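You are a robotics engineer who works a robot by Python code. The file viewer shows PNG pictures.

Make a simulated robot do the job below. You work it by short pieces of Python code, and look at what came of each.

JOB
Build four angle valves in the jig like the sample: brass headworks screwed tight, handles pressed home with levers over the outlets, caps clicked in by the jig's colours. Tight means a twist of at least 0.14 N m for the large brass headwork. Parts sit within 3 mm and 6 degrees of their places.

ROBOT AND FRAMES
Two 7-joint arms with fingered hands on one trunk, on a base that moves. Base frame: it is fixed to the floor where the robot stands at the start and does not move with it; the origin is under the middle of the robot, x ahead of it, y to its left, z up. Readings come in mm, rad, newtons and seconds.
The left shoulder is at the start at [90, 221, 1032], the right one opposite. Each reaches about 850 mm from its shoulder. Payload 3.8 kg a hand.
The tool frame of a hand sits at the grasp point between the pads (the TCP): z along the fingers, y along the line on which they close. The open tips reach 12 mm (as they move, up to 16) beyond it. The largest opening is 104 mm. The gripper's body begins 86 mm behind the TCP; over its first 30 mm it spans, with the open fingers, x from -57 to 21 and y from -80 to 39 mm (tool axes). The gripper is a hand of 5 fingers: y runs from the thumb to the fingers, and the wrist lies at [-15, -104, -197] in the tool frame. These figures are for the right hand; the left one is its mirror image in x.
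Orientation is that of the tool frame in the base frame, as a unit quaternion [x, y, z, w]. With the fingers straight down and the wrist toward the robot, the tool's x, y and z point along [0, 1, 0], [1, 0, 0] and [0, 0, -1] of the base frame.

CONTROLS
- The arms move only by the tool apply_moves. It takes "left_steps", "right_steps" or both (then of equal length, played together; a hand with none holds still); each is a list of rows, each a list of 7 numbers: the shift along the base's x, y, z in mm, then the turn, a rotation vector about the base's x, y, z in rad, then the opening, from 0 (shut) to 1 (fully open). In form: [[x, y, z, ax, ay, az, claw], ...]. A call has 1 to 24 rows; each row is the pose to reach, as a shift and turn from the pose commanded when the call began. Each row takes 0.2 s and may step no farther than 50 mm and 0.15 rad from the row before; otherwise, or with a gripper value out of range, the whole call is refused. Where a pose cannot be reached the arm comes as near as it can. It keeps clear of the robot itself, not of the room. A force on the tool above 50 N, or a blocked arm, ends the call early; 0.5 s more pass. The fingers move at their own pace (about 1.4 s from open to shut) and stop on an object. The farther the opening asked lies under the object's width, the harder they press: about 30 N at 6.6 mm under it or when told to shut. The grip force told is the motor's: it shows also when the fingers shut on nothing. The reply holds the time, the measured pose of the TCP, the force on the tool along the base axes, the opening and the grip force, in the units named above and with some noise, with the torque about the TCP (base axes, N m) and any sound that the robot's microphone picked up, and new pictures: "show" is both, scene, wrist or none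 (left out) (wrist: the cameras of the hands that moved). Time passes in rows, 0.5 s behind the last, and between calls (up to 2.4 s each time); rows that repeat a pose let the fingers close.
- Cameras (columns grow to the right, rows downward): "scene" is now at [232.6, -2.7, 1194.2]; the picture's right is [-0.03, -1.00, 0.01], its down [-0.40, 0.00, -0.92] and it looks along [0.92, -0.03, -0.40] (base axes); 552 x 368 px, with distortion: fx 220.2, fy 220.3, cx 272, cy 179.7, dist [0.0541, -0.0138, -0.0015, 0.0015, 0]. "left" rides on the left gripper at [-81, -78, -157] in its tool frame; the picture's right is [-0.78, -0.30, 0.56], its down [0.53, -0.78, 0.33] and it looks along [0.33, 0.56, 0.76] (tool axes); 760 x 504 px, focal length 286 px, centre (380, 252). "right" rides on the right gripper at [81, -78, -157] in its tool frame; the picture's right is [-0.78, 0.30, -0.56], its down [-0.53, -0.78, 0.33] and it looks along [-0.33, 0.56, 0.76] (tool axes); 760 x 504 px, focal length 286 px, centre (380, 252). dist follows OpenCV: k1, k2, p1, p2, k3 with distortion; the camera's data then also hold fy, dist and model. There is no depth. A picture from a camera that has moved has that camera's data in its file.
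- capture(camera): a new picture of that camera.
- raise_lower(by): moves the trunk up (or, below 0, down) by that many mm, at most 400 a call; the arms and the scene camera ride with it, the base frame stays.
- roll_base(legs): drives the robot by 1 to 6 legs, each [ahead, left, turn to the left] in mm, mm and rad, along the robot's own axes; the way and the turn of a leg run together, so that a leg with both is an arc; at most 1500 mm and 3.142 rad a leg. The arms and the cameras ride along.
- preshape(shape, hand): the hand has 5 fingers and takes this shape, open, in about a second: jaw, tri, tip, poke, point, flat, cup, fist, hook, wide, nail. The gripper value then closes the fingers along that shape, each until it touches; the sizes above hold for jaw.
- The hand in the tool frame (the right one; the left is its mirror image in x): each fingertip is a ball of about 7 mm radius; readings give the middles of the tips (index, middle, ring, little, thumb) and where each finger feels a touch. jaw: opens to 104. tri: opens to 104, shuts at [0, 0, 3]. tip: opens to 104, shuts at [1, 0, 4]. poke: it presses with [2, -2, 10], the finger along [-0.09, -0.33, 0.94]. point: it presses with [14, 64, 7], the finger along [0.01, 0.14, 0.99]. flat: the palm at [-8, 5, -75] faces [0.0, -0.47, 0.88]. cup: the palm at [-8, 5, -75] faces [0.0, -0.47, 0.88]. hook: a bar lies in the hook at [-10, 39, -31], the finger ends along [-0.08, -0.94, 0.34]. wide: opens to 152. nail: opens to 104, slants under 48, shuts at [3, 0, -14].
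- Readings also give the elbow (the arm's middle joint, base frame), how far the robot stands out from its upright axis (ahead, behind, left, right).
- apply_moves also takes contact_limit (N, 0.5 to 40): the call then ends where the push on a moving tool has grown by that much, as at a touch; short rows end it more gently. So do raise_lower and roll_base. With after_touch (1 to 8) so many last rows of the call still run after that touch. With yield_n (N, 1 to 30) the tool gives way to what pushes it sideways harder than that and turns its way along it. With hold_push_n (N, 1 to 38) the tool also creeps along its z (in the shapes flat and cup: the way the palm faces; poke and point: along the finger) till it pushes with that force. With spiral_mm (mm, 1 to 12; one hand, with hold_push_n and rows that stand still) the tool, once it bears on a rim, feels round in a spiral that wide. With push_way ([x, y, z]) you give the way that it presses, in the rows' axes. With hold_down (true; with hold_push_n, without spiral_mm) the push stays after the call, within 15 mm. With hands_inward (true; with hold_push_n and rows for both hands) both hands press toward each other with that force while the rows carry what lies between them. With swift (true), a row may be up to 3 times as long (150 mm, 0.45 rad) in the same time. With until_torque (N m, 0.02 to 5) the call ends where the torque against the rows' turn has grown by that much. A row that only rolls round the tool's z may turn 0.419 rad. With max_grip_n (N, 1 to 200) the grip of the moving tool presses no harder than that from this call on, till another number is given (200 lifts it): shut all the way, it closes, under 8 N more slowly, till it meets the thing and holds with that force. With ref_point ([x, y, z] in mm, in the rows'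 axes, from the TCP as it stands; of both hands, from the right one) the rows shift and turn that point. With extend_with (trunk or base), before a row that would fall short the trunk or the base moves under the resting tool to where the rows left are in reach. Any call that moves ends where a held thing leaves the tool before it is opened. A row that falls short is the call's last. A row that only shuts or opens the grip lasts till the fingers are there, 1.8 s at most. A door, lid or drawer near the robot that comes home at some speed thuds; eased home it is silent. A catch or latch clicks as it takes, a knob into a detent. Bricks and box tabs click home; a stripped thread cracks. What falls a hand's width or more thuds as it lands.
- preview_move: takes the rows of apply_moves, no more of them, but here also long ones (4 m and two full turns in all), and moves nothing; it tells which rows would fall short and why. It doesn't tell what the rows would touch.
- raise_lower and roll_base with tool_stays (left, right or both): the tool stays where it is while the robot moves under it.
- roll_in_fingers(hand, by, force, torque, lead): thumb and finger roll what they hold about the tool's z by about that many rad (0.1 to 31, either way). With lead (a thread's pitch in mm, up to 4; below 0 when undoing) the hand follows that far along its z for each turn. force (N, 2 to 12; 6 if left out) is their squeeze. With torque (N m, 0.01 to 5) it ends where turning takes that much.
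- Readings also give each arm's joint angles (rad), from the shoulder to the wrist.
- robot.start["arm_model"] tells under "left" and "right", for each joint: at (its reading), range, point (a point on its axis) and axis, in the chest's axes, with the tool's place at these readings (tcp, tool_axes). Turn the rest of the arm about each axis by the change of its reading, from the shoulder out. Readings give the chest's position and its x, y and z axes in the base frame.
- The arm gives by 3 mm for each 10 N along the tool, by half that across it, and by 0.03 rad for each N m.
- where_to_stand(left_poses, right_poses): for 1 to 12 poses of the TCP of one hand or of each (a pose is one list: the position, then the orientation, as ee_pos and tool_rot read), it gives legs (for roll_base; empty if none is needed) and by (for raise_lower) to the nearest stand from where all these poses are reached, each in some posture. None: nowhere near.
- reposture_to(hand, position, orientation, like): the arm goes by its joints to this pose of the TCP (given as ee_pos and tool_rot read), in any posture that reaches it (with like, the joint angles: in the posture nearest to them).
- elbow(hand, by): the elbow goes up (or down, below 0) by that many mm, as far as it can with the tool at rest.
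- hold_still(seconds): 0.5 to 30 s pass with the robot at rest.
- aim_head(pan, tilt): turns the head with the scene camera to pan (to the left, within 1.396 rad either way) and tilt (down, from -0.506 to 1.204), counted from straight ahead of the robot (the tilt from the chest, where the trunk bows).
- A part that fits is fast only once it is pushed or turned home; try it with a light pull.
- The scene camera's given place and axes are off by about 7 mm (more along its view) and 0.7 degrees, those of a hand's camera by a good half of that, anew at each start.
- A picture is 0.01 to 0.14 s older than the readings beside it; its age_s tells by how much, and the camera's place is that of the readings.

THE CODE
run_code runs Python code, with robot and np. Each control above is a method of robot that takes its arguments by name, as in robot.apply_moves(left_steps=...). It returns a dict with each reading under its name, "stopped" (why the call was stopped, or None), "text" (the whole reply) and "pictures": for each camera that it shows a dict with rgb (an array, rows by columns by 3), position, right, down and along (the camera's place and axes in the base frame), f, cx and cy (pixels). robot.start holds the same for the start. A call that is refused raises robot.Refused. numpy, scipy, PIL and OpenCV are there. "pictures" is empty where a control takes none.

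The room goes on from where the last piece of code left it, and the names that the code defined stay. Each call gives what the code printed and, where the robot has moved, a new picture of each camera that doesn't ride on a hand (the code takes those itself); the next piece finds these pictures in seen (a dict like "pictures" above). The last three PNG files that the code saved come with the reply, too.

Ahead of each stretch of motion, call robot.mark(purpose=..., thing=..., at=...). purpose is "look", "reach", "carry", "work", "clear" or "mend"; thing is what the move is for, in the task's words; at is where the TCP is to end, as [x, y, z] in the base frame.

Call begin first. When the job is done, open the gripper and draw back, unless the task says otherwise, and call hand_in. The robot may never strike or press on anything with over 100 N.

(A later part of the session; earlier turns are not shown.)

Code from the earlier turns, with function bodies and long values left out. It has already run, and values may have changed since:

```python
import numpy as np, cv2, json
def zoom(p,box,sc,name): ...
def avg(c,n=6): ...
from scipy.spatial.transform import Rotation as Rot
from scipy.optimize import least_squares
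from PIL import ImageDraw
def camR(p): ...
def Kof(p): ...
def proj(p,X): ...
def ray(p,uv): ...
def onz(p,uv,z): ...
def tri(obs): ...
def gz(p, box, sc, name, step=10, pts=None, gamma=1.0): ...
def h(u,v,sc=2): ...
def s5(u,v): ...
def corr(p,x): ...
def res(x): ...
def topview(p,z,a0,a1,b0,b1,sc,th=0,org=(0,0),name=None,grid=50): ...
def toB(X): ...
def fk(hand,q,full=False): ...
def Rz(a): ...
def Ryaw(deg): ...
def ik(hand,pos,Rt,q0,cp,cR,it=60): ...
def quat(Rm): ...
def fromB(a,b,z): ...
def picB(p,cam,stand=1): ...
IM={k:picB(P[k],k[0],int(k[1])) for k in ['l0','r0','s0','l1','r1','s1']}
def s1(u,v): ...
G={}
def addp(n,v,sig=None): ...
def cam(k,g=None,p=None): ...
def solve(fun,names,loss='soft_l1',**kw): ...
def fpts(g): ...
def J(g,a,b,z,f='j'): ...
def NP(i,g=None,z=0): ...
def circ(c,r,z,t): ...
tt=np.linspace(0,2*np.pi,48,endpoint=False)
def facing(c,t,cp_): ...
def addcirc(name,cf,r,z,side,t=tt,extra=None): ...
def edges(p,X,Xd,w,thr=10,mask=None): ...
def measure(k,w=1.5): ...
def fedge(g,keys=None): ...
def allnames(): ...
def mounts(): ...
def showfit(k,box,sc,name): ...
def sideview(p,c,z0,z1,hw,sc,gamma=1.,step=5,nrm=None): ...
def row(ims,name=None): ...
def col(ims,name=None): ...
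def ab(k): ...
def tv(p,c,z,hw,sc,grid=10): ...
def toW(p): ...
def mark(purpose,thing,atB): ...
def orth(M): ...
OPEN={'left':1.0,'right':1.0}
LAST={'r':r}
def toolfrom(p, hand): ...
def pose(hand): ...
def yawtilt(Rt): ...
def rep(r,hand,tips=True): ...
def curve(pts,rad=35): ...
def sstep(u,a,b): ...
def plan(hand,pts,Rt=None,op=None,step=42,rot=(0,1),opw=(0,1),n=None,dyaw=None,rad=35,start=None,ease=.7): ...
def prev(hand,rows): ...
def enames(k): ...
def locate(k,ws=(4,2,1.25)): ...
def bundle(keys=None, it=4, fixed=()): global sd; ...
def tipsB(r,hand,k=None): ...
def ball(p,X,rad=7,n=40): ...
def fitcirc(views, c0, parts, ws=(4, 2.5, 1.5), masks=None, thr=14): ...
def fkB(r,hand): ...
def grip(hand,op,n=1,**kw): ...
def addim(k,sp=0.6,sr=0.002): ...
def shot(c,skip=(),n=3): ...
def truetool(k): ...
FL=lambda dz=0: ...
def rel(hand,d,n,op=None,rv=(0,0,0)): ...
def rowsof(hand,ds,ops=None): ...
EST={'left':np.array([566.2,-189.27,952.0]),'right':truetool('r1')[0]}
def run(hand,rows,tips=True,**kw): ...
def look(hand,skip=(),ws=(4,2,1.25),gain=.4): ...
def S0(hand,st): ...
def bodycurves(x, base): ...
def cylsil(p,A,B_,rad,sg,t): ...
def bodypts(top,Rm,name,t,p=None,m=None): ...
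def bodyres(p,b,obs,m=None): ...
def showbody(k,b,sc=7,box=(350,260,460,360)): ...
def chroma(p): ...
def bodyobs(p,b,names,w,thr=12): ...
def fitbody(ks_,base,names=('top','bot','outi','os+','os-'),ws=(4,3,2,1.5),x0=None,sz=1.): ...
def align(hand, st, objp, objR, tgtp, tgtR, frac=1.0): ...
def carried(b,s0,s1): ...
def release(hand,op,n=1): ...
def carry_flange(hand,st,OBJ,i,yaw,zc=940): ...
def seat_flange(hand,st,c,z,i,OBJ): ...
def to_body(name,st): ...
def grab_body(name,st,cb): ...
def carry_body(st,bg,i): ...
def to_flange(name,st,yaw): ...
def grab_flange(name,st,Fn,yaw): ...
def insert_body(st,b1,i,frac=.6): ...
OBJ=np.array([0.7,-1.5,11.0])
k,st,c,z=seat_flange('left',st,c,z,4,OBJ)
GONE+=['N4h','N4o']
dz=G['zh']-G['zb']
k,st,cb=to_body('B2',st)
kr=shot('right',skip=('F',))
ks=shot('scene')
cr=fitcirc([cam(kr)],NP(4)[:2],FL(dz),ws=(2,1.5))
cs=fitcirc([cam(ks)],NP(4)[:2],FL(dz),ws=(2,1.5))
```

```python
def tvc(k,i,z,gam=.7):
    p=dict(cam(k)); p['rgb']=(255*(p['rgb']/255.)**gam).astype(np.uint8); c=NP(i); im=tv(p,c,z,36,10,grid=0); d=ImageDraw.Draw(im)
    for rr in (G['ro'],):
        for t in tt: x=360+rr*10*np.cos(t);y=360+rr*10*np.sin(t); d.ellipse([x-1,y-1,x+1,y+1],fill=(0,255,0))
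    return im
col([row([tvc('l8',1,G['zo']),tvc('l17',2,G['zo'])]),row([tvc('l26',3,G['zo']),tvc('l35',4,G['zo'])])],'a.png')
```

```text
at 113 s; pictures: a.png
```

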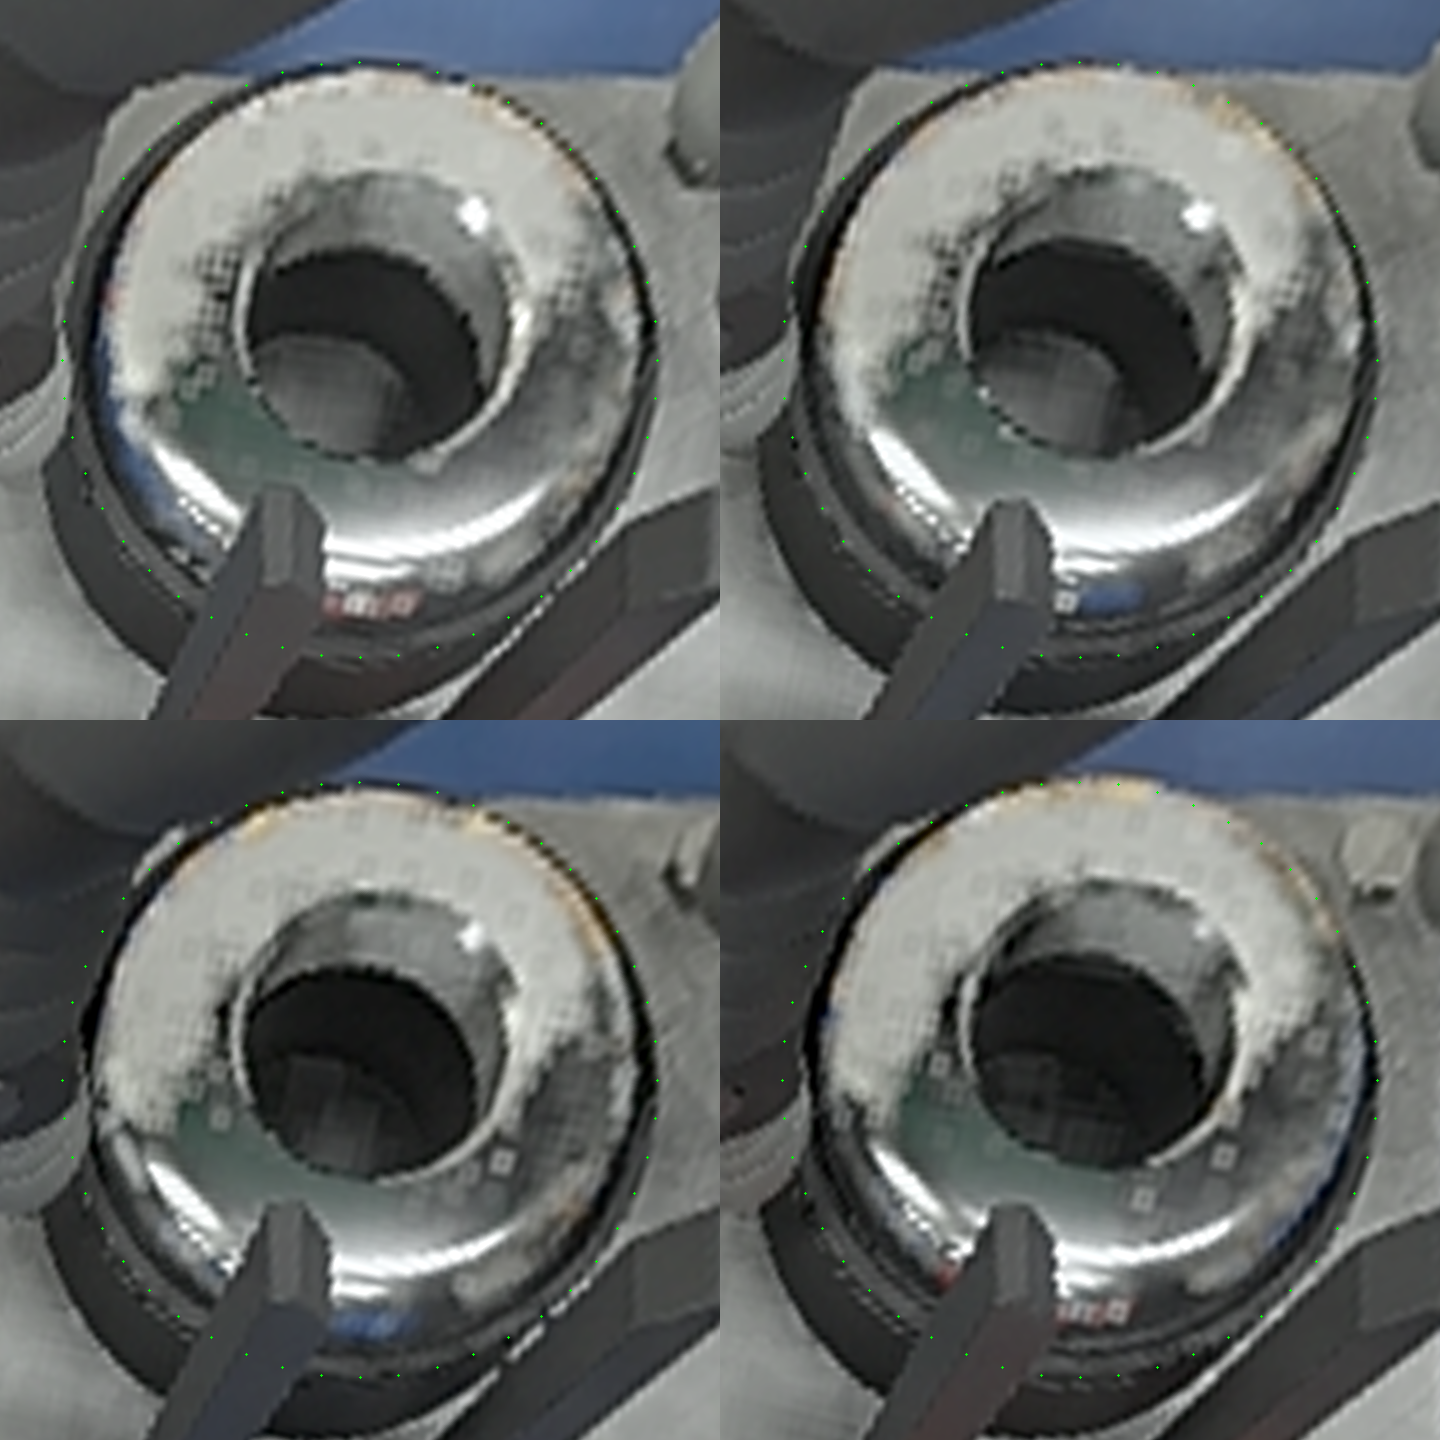

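```python
kg,st,bg=grab_body('B2',st,cb)
assert 16<LAST['r']['left_grip_width']<26
k,ks,st,b1,base=carry_body(st,bg,4)
gz(IM[kg],(350,260,460,360),7,'b.png')
```

```text
left t=115.9 stop=None pos [ 852.22 -187.87  919.99] read [ 852.35 -187.55  919.7 ] yaw 0.0 tilt [ 0.54 -0.18] F [-0.11  0.26  0.6 ] T [-0.03 -0.01 -0.02] w 20.7 g 10.7
   tips [[-8.7, 17.8, 3.9], [8.9, 15.4, 2.9], [25.3, -7.4, -60.7], [35.3, -8.3, -67.8], [0.3, -19.8, 2.7]] q [1.901, 0.637, -1.398, 1.377, 1.121, -1.292, 0.773]
   > left_mean force: [-0.25, -0.18, 0.21]
   > left_touch: [[-6.8, 13.3, 3.9], [6.5, 11.7, 3.1], -, -, [-1.1, -13.9, 3.1]]
   > right_mean force: [-0.1, -0.02, -0.04]
   > left joints allow a turn about the tool's z of: [1.396, -1.396]
   fk [ 852.06 -187.89  920.74] expected [ 849.81 -188.95  920.  ]
l37 n=72 med=0.10 tcp by picture minus by arm [-0.45 -1.54  0.5 ]
   true [ 851.77 -189.42  920.49] yaw 0.0 tilt [ 0.25 -0.1 ] dev [ 1.97 -0.46  0.49]
fit [ 852.39 -189.88] n 59 med 0.29
in tool [-0.47  0.63 -3.89]
preview: 21 every row is in reach
left fingertips at the last pose, as now bent (base frame): [[694.0, -222.0, 948.0], [710.0, -214.0, 949.0], [716.0, -186.0, 1013.0], [725.0, -182.0, 1019.0], [688.0, -184.0, 949.0]]
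left t=120.6 stop=None pos [ 568.3  -447.18  954.79] read [ 569.06 -446.15  953.5 ] yaw -90.0 tilt [-0.43 -0.28] F [-0.28 -0.43 -1.1 ] T [-0.02  0.01  0.01] w 18.4 g 15.1
   tips [[-10.2, 16.6, 3.7], [7.8, 16.0, 3.7], [25.2, -4.2, -66.3], [37.1, -5.3, -71.0], [0.1, -18.4, 2.4]] q [1.822, 0.393, -1.203, 1.827, 1.714, -1.278, -0.112]
   > left_touch: [[-8.9, 13.3, 4.2], [5.1, 12.0, 4.1], -, -, [-2.0, -14.4, 2.7]]
   > left joints allow a turn about the tool's z of: [2.443, -3.316]
   fk [ 569.69 -445.48  953.15] expected [ 569.87 -448.91  951.55]
l38 n=101 med=0.08 tcp by picture minus by arm [ 0.26  0.98 -0.91]
   true [ 568.56 -446.19  953.88] yaw -89.9 tilt [-0.33 -0.28] dev [-1.31  2.71  2.33]
s11 n=418 med=0.14
body top [ 565.53 -446.02  959.14] bottom [ 568.2 -443.5  893.8] axis lean deg [-2.34 -2.21] outlet dir 178.6 med 0.31
rigid [ 568.11 -446.81  957.77] [ 567.85 -446.84  892.33] nest [ 569.4  -449.53    0.  ]
at 121 s; pictures: scene, a.png, b.png
```

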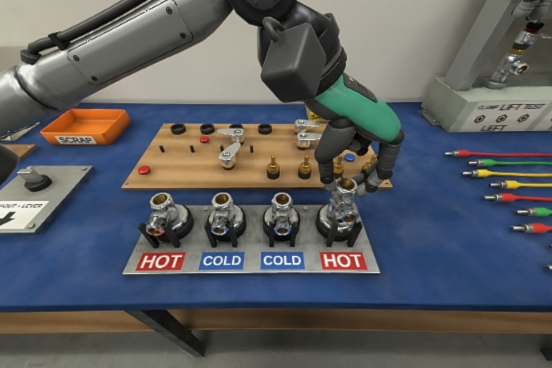

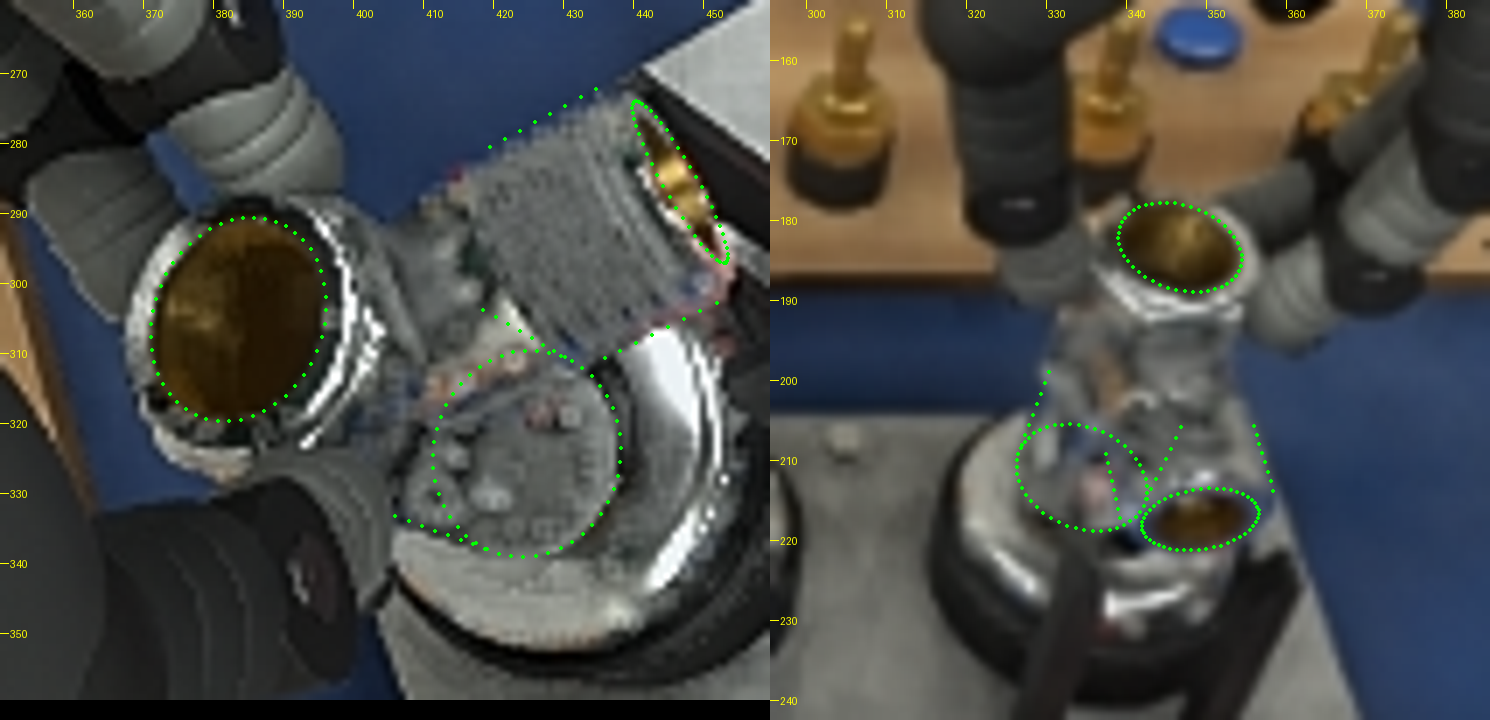

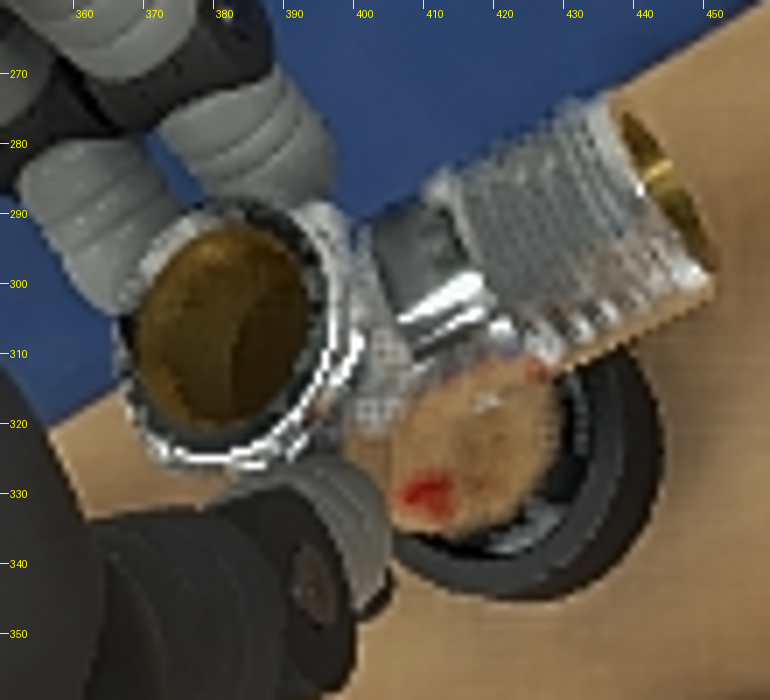

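```python
k,st,b2=insert_body(st,b1,4,.7)
```

```text
[  2.41  -3.29 -33.82] [-1.56  1.62  0.99]
left t=123.1 stop=stopped in row 9 (left hand): the force on the tool changed by as much as was asked; the commanded pose now lies on the row's line, as far along as the tool got pos [ 571.09 -452.01  920.03] read [ 572.69 -449.98  920.2 ] yaw -88.9 tilt [-1.72 -2.05] F [-0.42  1.36 -0.3 ] T [ 0.01 -0.03 -0.02] w 18.4 g 14.6
   tips [[-8.5, 15.7, 3.9], [8.3, 14.3, 3.8], [25.2, -4.2, -66.3], [37.1, -5.3, -71.0], [-1.4, -20.2, 2.9]] q [1.754, 0.417, -1.244, 1.848, 1.67, -1.199, -0.12]
   > left_touch: [[-7.9, 12.0, 3.8], [4.5, 11.2, 3.9], -, -, [-1.9, -14.7, 3.1]]
   > left joints allow a turn about the tool's z of: [2.618, -3.316]
   > stopped in row 9 (left hand): the force on the tool changed by as much as was asked; the commanded pose now lies on the row's line, as far along as the tool got
   fk [ 571.78 -450.82  920.48] expected [ 571.5  -450.57  920.12]
l39 n=96 med=0.07 tcp by picture minus by arm [0.46 1.88 0.63]
   true [ 571.55 -450.14  920.65] yaw -89.0 tilt [-1.59 -2.1 ] dev [0.05 0.43 0.53]
s12 n=368 med=0.10
body top [ 568.67 -449.05  926.4 ] bottom [ 567.59 -447.01  861.  ] axis lean deg [ 0.95 -1.78] outlet dir 180.7 med 0.23
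nest [ 569.4  -449.53    0.  ]
at 123 s; pictures: scene, a.png
```

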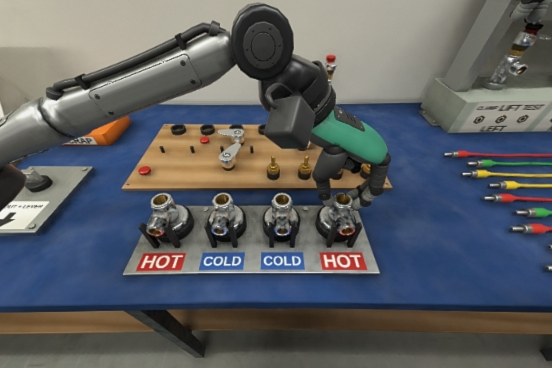

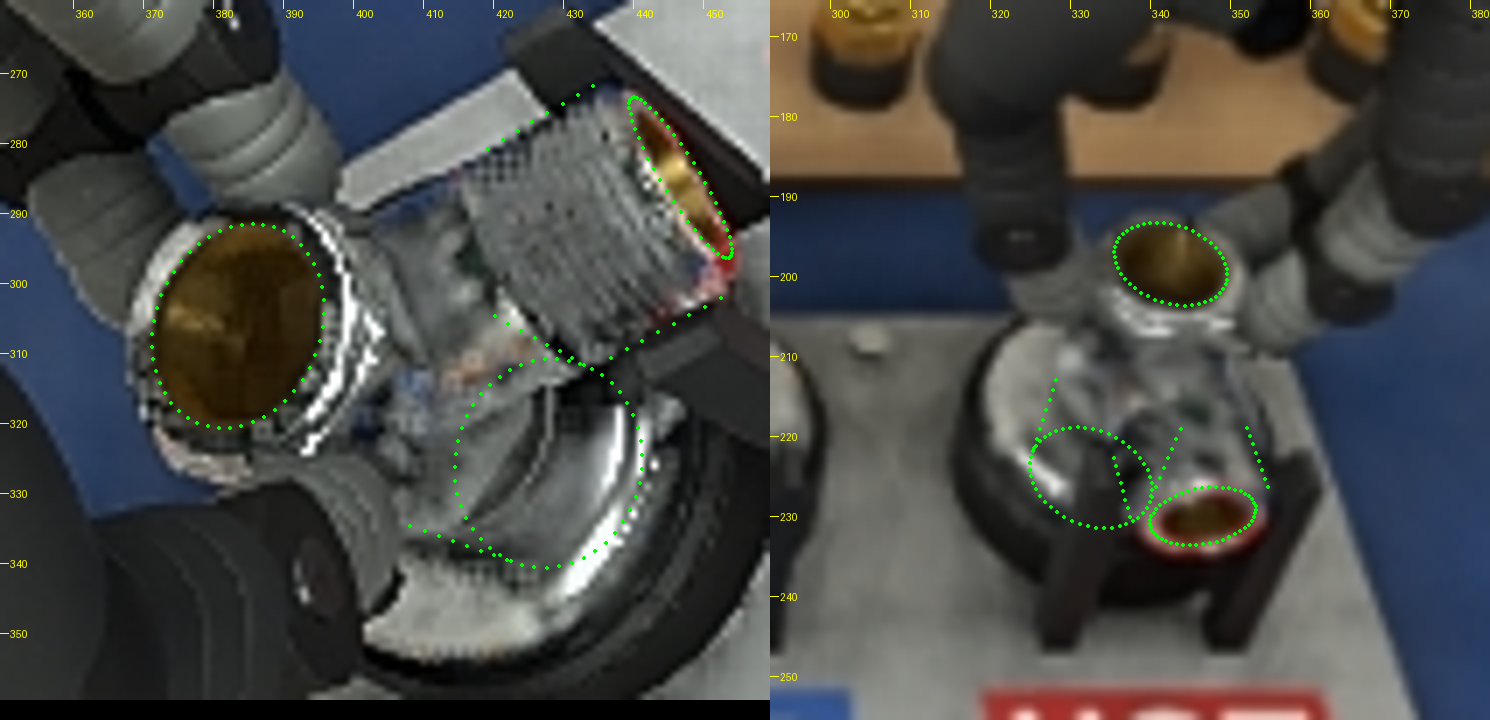

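```python
HP={}
def hexpts(c,rad,ang,z,t):
    s_=np.floor(t).astype(int); f=(t-s_)[:,None]; V=lambda j:np.stack([c[0]+rad*np.cos(ang+j*np.pi/3),c[1]+rad*np.sin(ang+j*np.pi/3),z+0*j],-1)
    return V(s_)*(1-f)+V(s_+1)*f
col([row([tv(cam(k_),ab(n),883.5,22,9) for k_,n in [('l22','H1'),('l22','H2'),('l22','H3'),('l31','H4')]]),
     row([sideview(cam(k_),ab(n),850,920,22,9) for k_,n in [('l3','H1'),('l5','H1'),('l15','H3'),('l24','H4')]])],'a.png')
print([ab('H%d'%i) for i in range(1,5)])
```

```text
[array([ 687.52, -351.96]), array([ 687.44, -413.96]), array([ 687.24, -475.98]), array([ 687.02, -537.93])]
at 123 s; pictures: a.png
```

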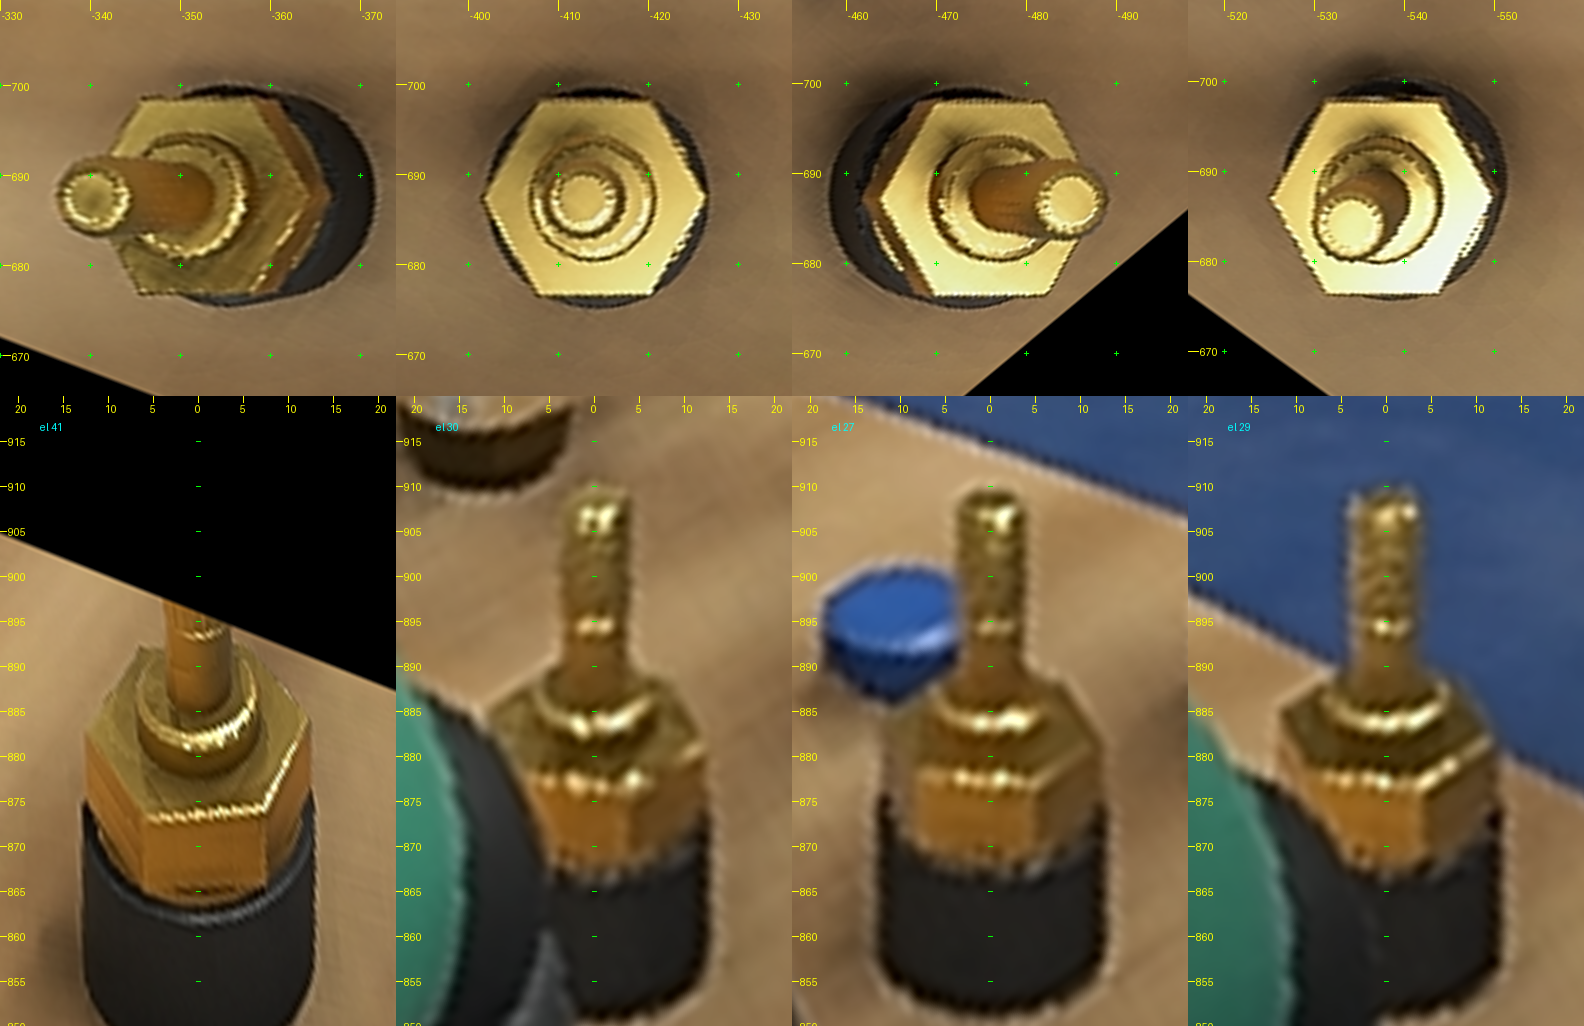

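```python
mark('clear','valve body',EST['left']); r=run('left',release('left',.42),tips=False)
tgt=np.r_[ab('H4'),938]
rows=plan('left',[EST['left']+[0,0,36],tgt+[-15,10,16],tgt],-60,.7,rot=(.2,.95),opw=(.3,1),start=S0('left',st),step=36,rad=25); assert 'every row' in prev('left',rows)
mark('reach','brass headwork',tgt); r=run('left',rows,tips=False)
r=robot.preshape(shape='tip',hand='left'); OPEN['left']=1.0; rep(r,'left')
k,st=look('left',gain=.7); showfit(k,(0,0,760,504),2,'a.png')
ks=shot('scene'); locate(ks)
for i in range(1,5):
    c=fitcirc([chroma(cam(ks))],NP(i)[:2],[(G['rbh'],G['zbt'],'all')],ws=(2,1.5)); print(i,c-NP(i)[:2])
```

```text
left t=124.7 stop=None pos [ 571.14 -452.22  920.24] read [ 572.76 -450.33  920.4 ] yaw -88.8 tilt [-1.73 -2.07] F [ 0.2   0.24 -0.6 ] T [ 0.    0.   -0.02] w 43.9 g 0.0
   > left_mean force: [-0.24, 0.12, 0.04]
   > right_mean force: [0.08, 0.19, -0.1]
   > left joints allow a turn about the tool's z of: [2.618, -3.316]
   fk [ 571.16 -451.62  920.53] expected [ 571.52 -450.39  920.33]
preview: 7 every row is in reach
left fingertips at the last pose, as now bent (base frame): [[856.0, -268.0, 933.0], [868.0, -254.0, 933.0], [849.0, -219.0, 993.0], [855.0, -210.0, 999.0], [815.0, -224.0, 934.0]]
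left t=126.6 stop=None pos [ 686.   -539.12  938.16] read [ 688.52 -540.41  938.7 ] yaw -59.9 tilt [-0.36  0.11] F [ 0.07  0.19 -0.2 ] T [ 0.02  0.02 -0.04] w 73.4 g 0.1
   > left joints allow a turn about the tool's z of: [1.047, -1.571]
   fk [ 687.38 -539.82  939.09] expected [ 687.02 -537.93  938.  ]
left t=127.5 stop=None pos [ 688.79 -540.77  938.43] read [ 688.67 -540.58  938.4 ] yaw -59.9 tilt [-0.15 -0.01] F [0.5  0.44 0.3 ] T [-0.   -0.01 -0.02] w 98.1 g 0.0
   tips [[-1.1, 58.6, 2.5], [8.6, -3.7, -43.3], [24.8, -6.9, -55.6], [36.6, -7.6, -61.2], [-0.6, -59.0, 1.4]] q [1.923, 0.037, -1.363, 1.295, 1.433, -1.166, 0.248]
l40 n=44 med=0.11 tcp by picture minus by arm [-0.77  1.04 -0.42]
   true [ 688.02 -539.73  938.01] yaw -59.8 tilt [-0.27  0.17] dev [ 1.   -1.8   0.01]
s13 n=443 med=0.08
fit [ 571.16 -191.71] n 60 med 0.33
1 [0.96 0.18]
fit [ 570.63 -277.6 ] n 60 med 0.36
2 [0.69 0.17]
fit [ 569.8  -363.73] n 60 med 0.39
3 [ 0.13 -0.08]
fit [ 569.6  -449.96] n 60 med 0.21
4 [ 0.2  -0.44]
at 127 s; pictures: scene, a.png
```

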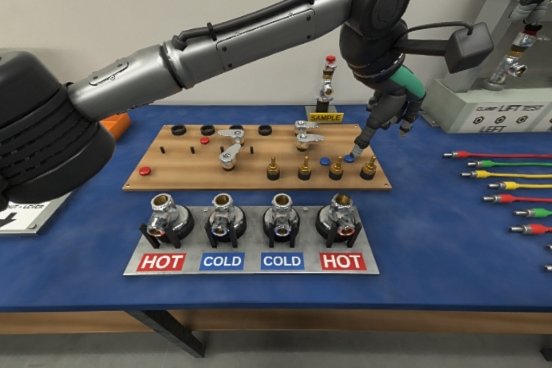

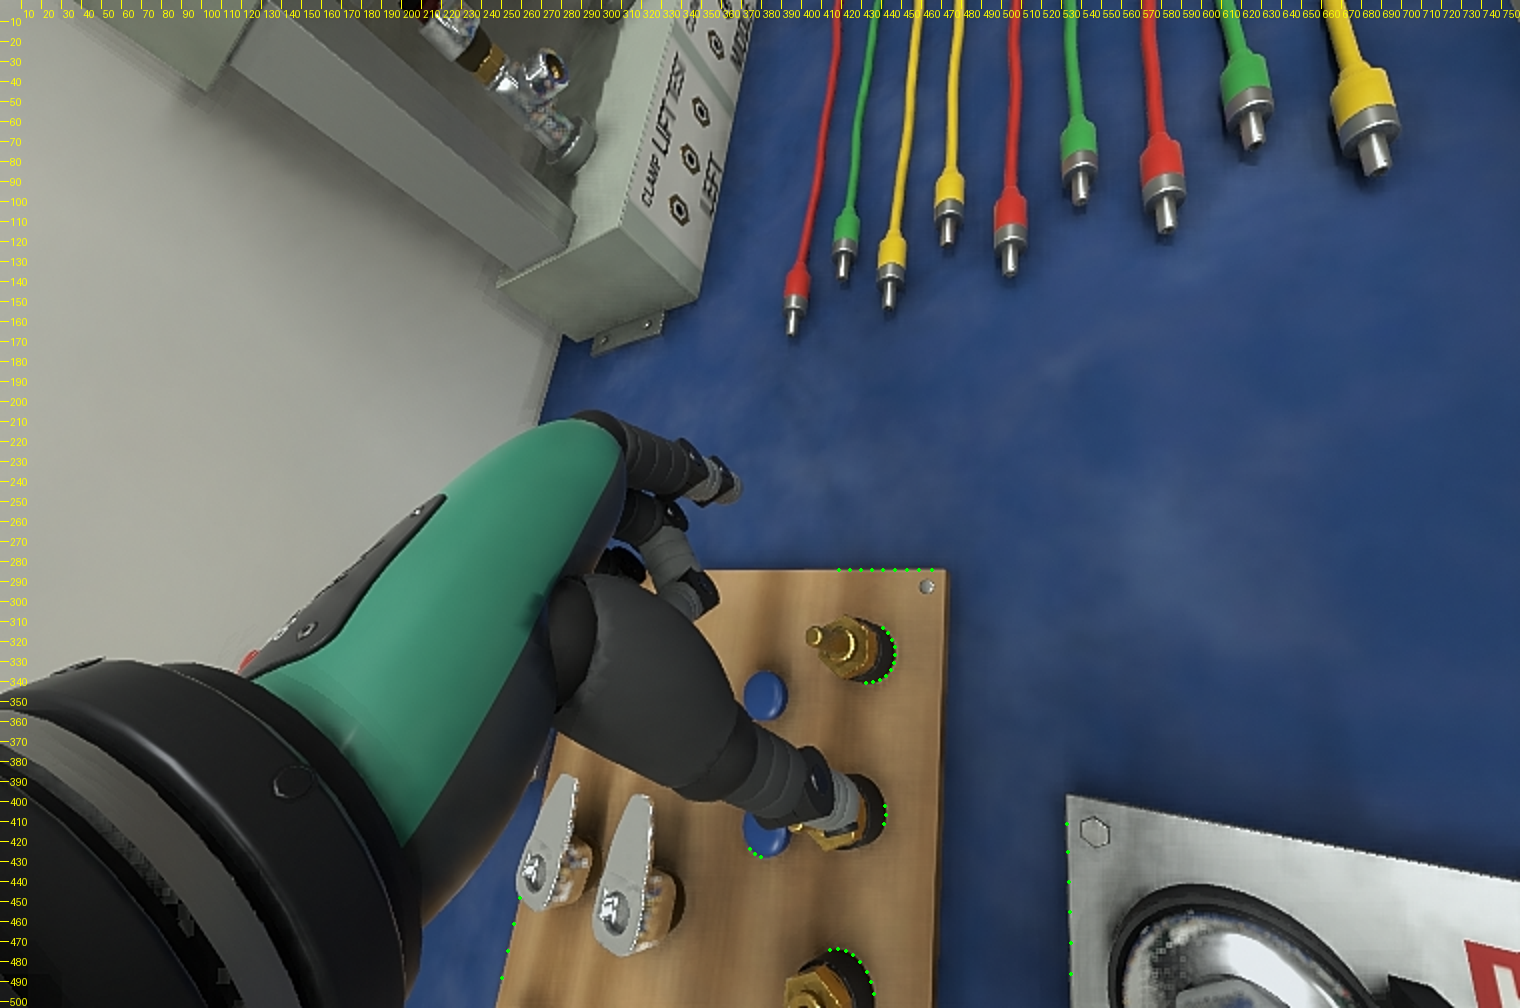

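```python
HZ0=873.5; HH=9.8; HS=34.5; HR=12.45
def hwpts(b,name,t,p=None):
    o=np.zeros_like(t); W=lambda x:b[0]+np.array(x,float)@b[1].T
    if name=='hex': return W(hexpts((0,0),HR,np.pi/6,HH,t))
    if name=='hexb': return W(hexpts((0,0),HR,np.pi/6,0,t))
    if name=='sp': return W(np.stack([3.9*np.cos(t),3.9*np.sin(t),o+HS-.6],-1))
    if name[:2]=='ss': return cylsil(p,W([0,0,22]),W([0,0,HS-1]),3.95,1 if name[2]=='+' else -1,t)
    if name=='col': return W(np.stack([6.9*np.cos(t),6.9*np.sin(t),o+HH+2.5],-1))
    if name=='tb': return W(np.stack([TR*np.cos(t),TR*np.sin(t),o-TL],-1))
TR,TL=9,13
th6=np.concatenate([j+np.linspace(.12,.88,7) for j in range(6)])
def showhw(k,b,sc=9,box=(350,265,440,350),names=('hex','sp','ss+','ss-')):
    p=cam(k); return gz(p,box,sc,None,pts=np.concatenate([proj(p,hwpts(b,n,np.linspace(0,1,6) if n[:2]=='ss' else th6 if n[:3]=='hex' else tt[::2],p)) for n in names]))
def fithw(ks_,base,ws=(3,2,1.5),sig=(3,3,.05,.05,.3,.4),ang=None):
    ps=[cam(k) for k in ks_]; x=np.zeros(6); sig=np.array(sig)
    for w in ws:
        b=bodycurves(x,base); obs=[]
        for p in ps:
            for n in ('hex','hexb','sp','ss+','ss-'):
                t=np.linspace(0,1,8) if n[:2]=='ss' else th6 if n[:3]=='hex' else tt[::2]
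                if n[:2]!='ss':
                    X=hwpts(b,n,t); Xd=hwpts(b,n,t+1e-3); nn=np.cross(Xd-X,b[1][:,2]); f=((p['position']-X)*nn).sum(1)
                    t=t[f>0] if n=='hexb' else t[f<0] if n=='sp' else t
                uv,nn,ok=edges(p,hwpts(b,n,t,p),hwpts(b,n,t+1e-3,p),w if p['cam']!='s' else min(w,1.5),14)
                if ok.any(): obs.append((p,n,t[ok],uv[ok],nn[ok]))
        o=least_squares(lambda x:np.r_[np.concatenate([((proj(p,hwpts(bodycurves(x,base),n,t,p))-uv)*nn).sum(1) for p,n,t,uv,nn in obs]),x/sig*.5],x,loss='cauchy',f_scale=.6,x_scale=[1,1,.02,.02,.02,1]); x=o.x
    b=bodycurves(x,base); print('headwork',b[0],'lean',np.degrees(b[1][:2,2]),'turn %.1f'%np.degrees(np.arctan2(b[1][1,0],b[1][0,0])),'thread end',b[0]-TL*b[1][:,2],'med %.2f'%np.median(abs(o.fun)))
    return b
def grab_hw(name,k,st):
    b=fithw([k],(np.r_[ab(name),HZ0],Rz(G['by'])),sig=(3,3,.003,.003,.1,.1))
    assert np.linalg.norm(b[0][:2]-ab(name))<2
    tgt=np.r_[b[0][:2]+Ryaw(-60)[:2,0]*.7,882.3]; mark('reach','brass headwork',tgt)
    rows=plan('left',[tgt],-60,.36,opw=(0,.6),start=S0('left',st),step=13 if OPEN['left']>.6 else 17); rows+=[rows[-1][:6]+[0.0]]*2
    r=run('left',rows,max_grip_n=10)
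    k,st=look('left'); b=fithw([k],b,sig=(3,3,.02,.02,.2,.1)); print('in tool',st[1].T@(b[0]-st[0]))
    showhw(k,b).save('b.png'); return k,st,b
kg,st,hg=grab_hw('H4',k,st)
```

```text
headwork [ 687.31 -537.76  873.49] lean [-0.05 -0.11] turn -2.5 thread end [ 687.32 -537.74  860.49] med 0.31
left t=130.9 stop=None pos [ 687.6  -538.73  882.31] read [ 689.86 -537.61  882.  ] yaw -59.9 tilt [-0.21 -0.01] F [ 0.44 -1.58  1.1 ] T [ 0.    0.01 -0.01] w 17.0 g 9.9
   tips [[-0.9, 13.4, 4.5], [8.3, -2.7, -53.8], [23.4, -6.9, -62.5], [36.5, -8.2, -66.9], [-0.4, -18.6, 3.6]] q [1.847, 0.065, -1.433, 1.347, 1.37, -1.079, 0.276]
   > left_mean force: [0.92, -0.89, 0.06]
   > left_touch: [[-0.6, 9.7, 5.3], -, -, -, [0.1, -11.7, 2.9]]
   > right_mean force: [0.6, 0.08, 0.0]
   > left joints allow a turn about the tool's z of: [1.047, -1.571]
   fk [ 688.87 -539.27  882.27] expected [ 687.91 -537.41  882.3 ]
l41 n=23 med=0.10 tcp by picture minus by arm [0.27 0.57 0.08]
   true [ 687.88 -538.16  882.39] yaw -59.9 tilt [-0.15  0.03] dev [-0.04 -0.75  0.09]
headwork [ 687.37 -537.44  873.45] lean [-0.76 -0.8 ] turn -0.6 thread end [ 687.54 -537.26  860.45] med 0.28
in tool [-0.06 -0.86  8.94]
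at 131 s; pictures: scene, b.png
```

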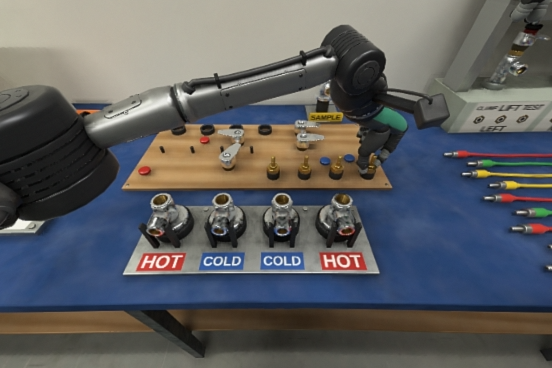

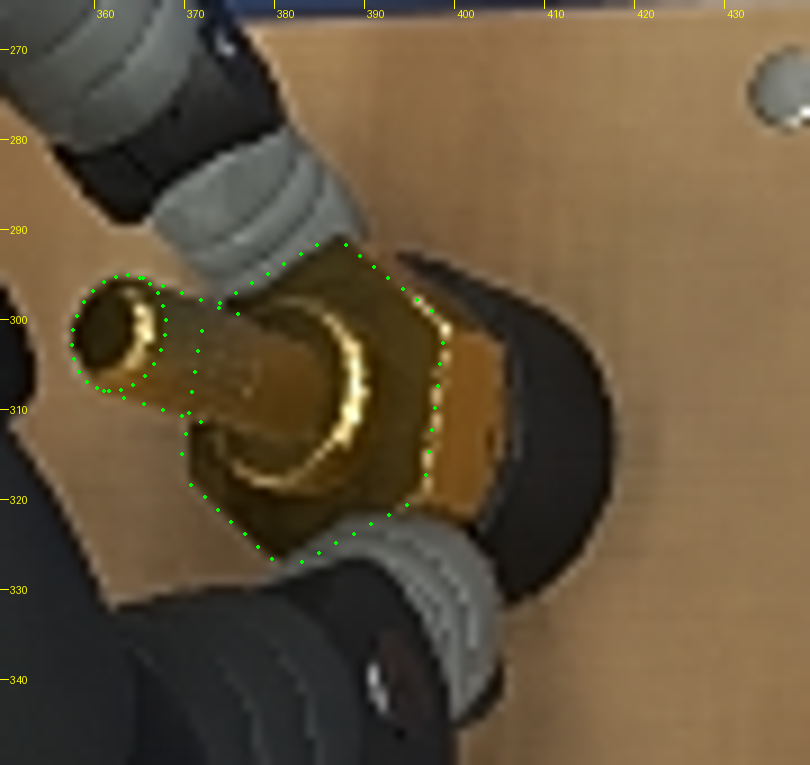

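```python
def carry_hw(st,hg,i,zc=972,zh=945):
    OBJ=st[1].T@(hg[0]-st[0]); Rp=Ryaw(-60); tgt=np.r_[NP(i)[:2],zh]-Rp@OBJ
    rows=plan('left',[np.r_[EST['left'][:2],zc],np.r_[tgt[:2]+[4,0],zc],tgt],Rp,start=S0('left',st),step=34,rad=40); assert 'every row' in prev('left',rows)
    mark('carry','brass headwork',tgt); r=run('left',rows); st0=st
    k,st=look('left',gain=.6); ks=shot('scene'); locate(ks)
    base=carried(hg,st0,st); b=fithw([k],base); print('rigid',base[0],'nest',NP(i))
    u=proj(cam(ks),b[0])[0].astype(int)
    row([showhw(k,b,8,(345,265,445,355),('hex','sp','ss+','ss-','tb')),showhw(ks,b,10,(u[0]-36,u[1]-36,u[0]+36,u[1]+36),('hex','sp','ss+','ss-','tb'))],'a.png')
    return k,ks,st,b
k,ks,st,hb=carry_hw(st,hg,4)
```

```text
preview: 10 every row is in reach
left fingertips at the last pose, as now bent (base frame): [[707.0, -214.0, 949.0], [699.0, -196.0, 1007.0], [706.0, -181.0, 1015.0], [712.0, -171.0, 1020.0], [682.0, -193.0, 949.0]]
left t=133.3 stop=None pos [ 570.19 -451.83  955.18] read [ 570.35 -450.44  955.7 ] yaw -60.3 tilt [ 0.27 -0.34] F [ 0.54 -0.54 -1.3 ] T [ 0.01  0.04 -0.03] w 16.6 g 10.7
   tips [[-0.9, 13.4, 4.5], [7.5, -3.2, -59.6], [24.9, -3.6, -65.0], [37.1, -4.9, -69.9], [-0.7, -18.2, 2.8]] q [1.946, 0.417, -1.311, 1.986, 1.424, -1.253, 0.579]
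   > left_touch: [[-1.4, 9.1, 3.5], -, -, -, [-1.9, -13.1, 2.7]]
   > left joints allow a turn about the tool's z of: [2.793, -2.793]
   fk [ 570.46 -452.06  954.31] expected [ 569.88 -450.24  953.94]
l42 n=96 med=0.14 tcp by picture minus by arm [-0.51  0.57  0.55]
   true [ 569.68 -451.25  955.73] yaw -60.2 tilt [ 0.18 -0.27] dev [-0.2  -1.01  1.79]
s14 n=391 med=0.11
headwork [ 570.7  -451.19  943.94] lean [ 0.36 -0.19] turn -3.2 thread end [ 570.62 -451.15  930.94] med 0.18
rigid [ 569.24 -450.57  946.78] nest [ 569.4  -449.53    0.  ]
at 133 s; pictures: scene, a.png
```

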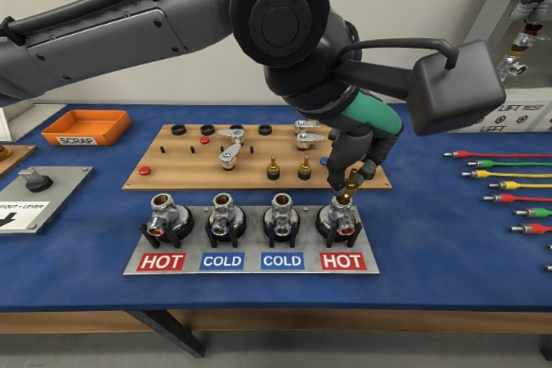

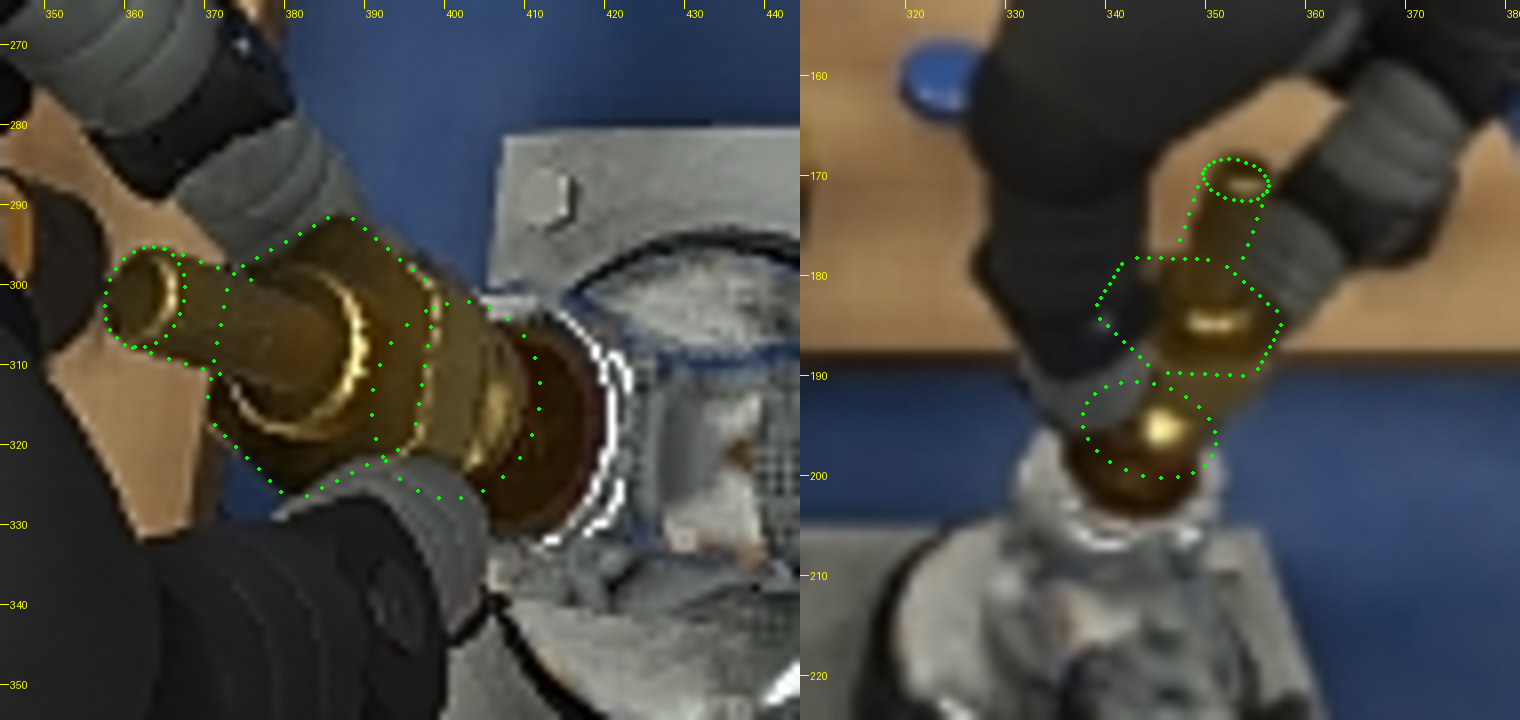

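```python
def rob(r,c=.6): return np.sign(r)*c*np.sqrt(np.log1p((r/c)**2))
def fithw(ks_,base,ws=(3,2,1.5),sig=(3,3,.05,.05,.3,.05)):
    ps=[cam(k) for k in ks_]; x=np.zeros(6); sig=np.array(sig)
    for w in ws:
        b=bodycurves(x,base); obs=[]
        for p in ps:
            for n in ('hex','hexb','sp','ss+','ss-'):
                t=np.linspace(0,1,8) if n[:2]=='ss' else th6 if n[:3]=='hex' else tt[::2]
                if n[:2]!='ss':
                    X=hwpts(b,n,t); Xd=hwpts(b,n,t+1e-3); nn=np.cross(Xd-X,b[1][:,2]); f=((p['position']-X)*nn).sum(1)
                    t=t[f>0] if n=='hexb' else t[f<0] if n=='sp' else t
                uv,nn,ok=edges(p,hwpts(b,n,t,p),hwpts(b,n,t+1e-3,p),w if p['cam']!='s' else min(w,1.5),14)
                if ok.any(): obs.append((p,n,t[ok],uv[ok],nn[ok]))
        o=least_squares(lambda x:np.r_[rob(np.concatenate([((proj(p,hwpts(bodycurves(x,base),n,t,p))-uv)*nn).sum(1) for p,n,t,uv,nn in obs])),x/sig*.5],x,x_scale=[1,1,.02,.02,.02,1]); x=o.x
    b=bodycurves(x,base); print('headwork',b[0],'lean',np.degrees(b[1][:2,2]),'turn %.1f'%np.degrees(np.arctan2(b[1][1,0],b[1][0,0])),'thread end',b[0]-TL*b[1][:,2],'med %.2f'%np.median(abs(o.fun)))
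    return b
TR,TL=8.7,11
hg=fithw([kg],(np.r_[ab('H4'),HZ0],Rz(G['by'])),sig=(3,3,.003,.003,.1,.05))
hb=fithw([k],carried(hg,truetool(kg),st))
def bore(k,i):
    c=fitcirc([cam(k)],NP(i)[:2],[(G['rbh'],G['zbt'],'near')],ws=(2.5,1.5),thr=40); print('bore off',c-NP(i)[:2]); return c
cbore=bore(k,4)
p=cam(k); gz(p,(380,285,440,345),12,'a.png',gamma=.6,pts=np.concatenate([proj(p,circ(cbore,G['rbh'],G['zbt'],tt)),proj(p,hwpts(hb,'tb',tt))]))
```

```text
headwork [ 687.14 -537.69  873.49] lean [-0.07 -0.17] turn -1.3 thread end [ 687.15 -537.65  862.49] med 0.30
headwork [ 568.9  -450.82  946.81] lean [-0.28  0.  ] turn -2.3 thread end [ 568.96 -450.82  935.82] med 0.31
fit [ 567.64 -449.16] n 27 med 0.39
bore off [-1.76  0.37]
at 133 s; pictures: a.png
```

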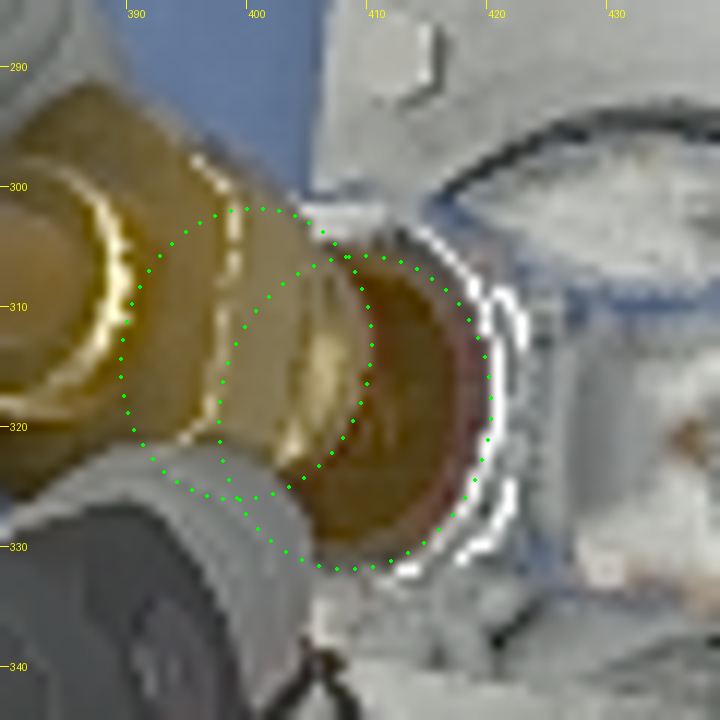

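```python
BOFF={1:np.array([.6,.1]),2:np.array([.5,.1]),3:np.array([.1,0]),4:np.array([.2,-.2])}
def lower_hw(st,hb,i,zend=926):
    rv=Rot.from_matrix(hb[1].T).as_rotvec(); ax=np.cross(hb[1][:,2],[0,0,1])*.8; D=Rot.from_rotvec(ax).as_matrix()
    d=np.r_[NP(i)[:2]+BOFF[i],zend]-D@(hb[0]-st[0])-EST['left']; print(d,np.degrees(ax))
    n=int(np.ceil(-d[2]/3.5)); ds=[[*(d[:2]*min(1,(j+1)/2)),d[2]*(j+1)/n,*(ax*min(1,(j+1)/2))] for j in range(n)]
    mark('carry','brass headwork',EST['left']+d); r=run('left',rowsof('left',ds),contact_limit=3)
    st0=st; k,st=look('left'); b=fithw([k],carried(hb,st0,st)); print('off',b[0][:2]-NP(i)[:2],'gap',b[0][2]-G['zbt'])
    showhw(k,b,8,(345,265,445,355)).save('a.png'); return k,st,b
k,st,hb2=lower_hw(st,hb,4)
```

```text
[  0.66   0.69 -20.1 ] [ 0.    0.23 -0.  ]
left t=135.2 stop=stopped in row 6 (left hand): the force on the tool changed by as much as was asked; the commanded pose now lies on the row's line, as far along as the tool got pos [ 570.16 -451.    938.98] read [ 571.91 -450.85  937.9 ] yaw -60.3 tilt [ 0.37 -0.34] F [ 0.52  0.76 -0.3 ] T [-0.   -0.03 -0.03] w 14.6 g 9.9
   tips [[-0.1, 13.2, 4.5], [7.5, -3.2, -59.6], [24.9, -3.6, -65.0], [37.1, -4.9, -69.9], [-0.7, -18.2, 2.8]] q [1.915, 0.428, -1.33, 2.002, 1.388, -1.232, 0.579]
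   > left_touch: [[0.2, 10.3, 4.6], -, -, -, [-1.7, -12.8, 3.6]]
   > left joints allow a turn about the tool's z of: [2.967, -2.793]
   > stopped in row 6 (left hand): the force on the tool changed by as much as was asked; the commanded pose now lies on the row's line, as far along as the tool got
   fk [ 571.85 -450.84  938.66] expected [ 570.42 -450.16  938.79]
l43 n=86 med=0.09 tcp by picture minus by arm [ 0.47  0.94 -0.73]
   true [ 570.64 -450.06  938.25] yaw -60.4 tilt [ 0.24 -0.36] dev [ 0.22  0.1  -0.54]
headwork [ 570.23 -449.4   929.32] lean [-1.01 -0.44] turn 2.9 thread end [ 570.43 -449.32  918.33] med 0.30
off [0.83 0.12] gap 4.9487558709029145
at 135 s; pictures: scene, a.png
```

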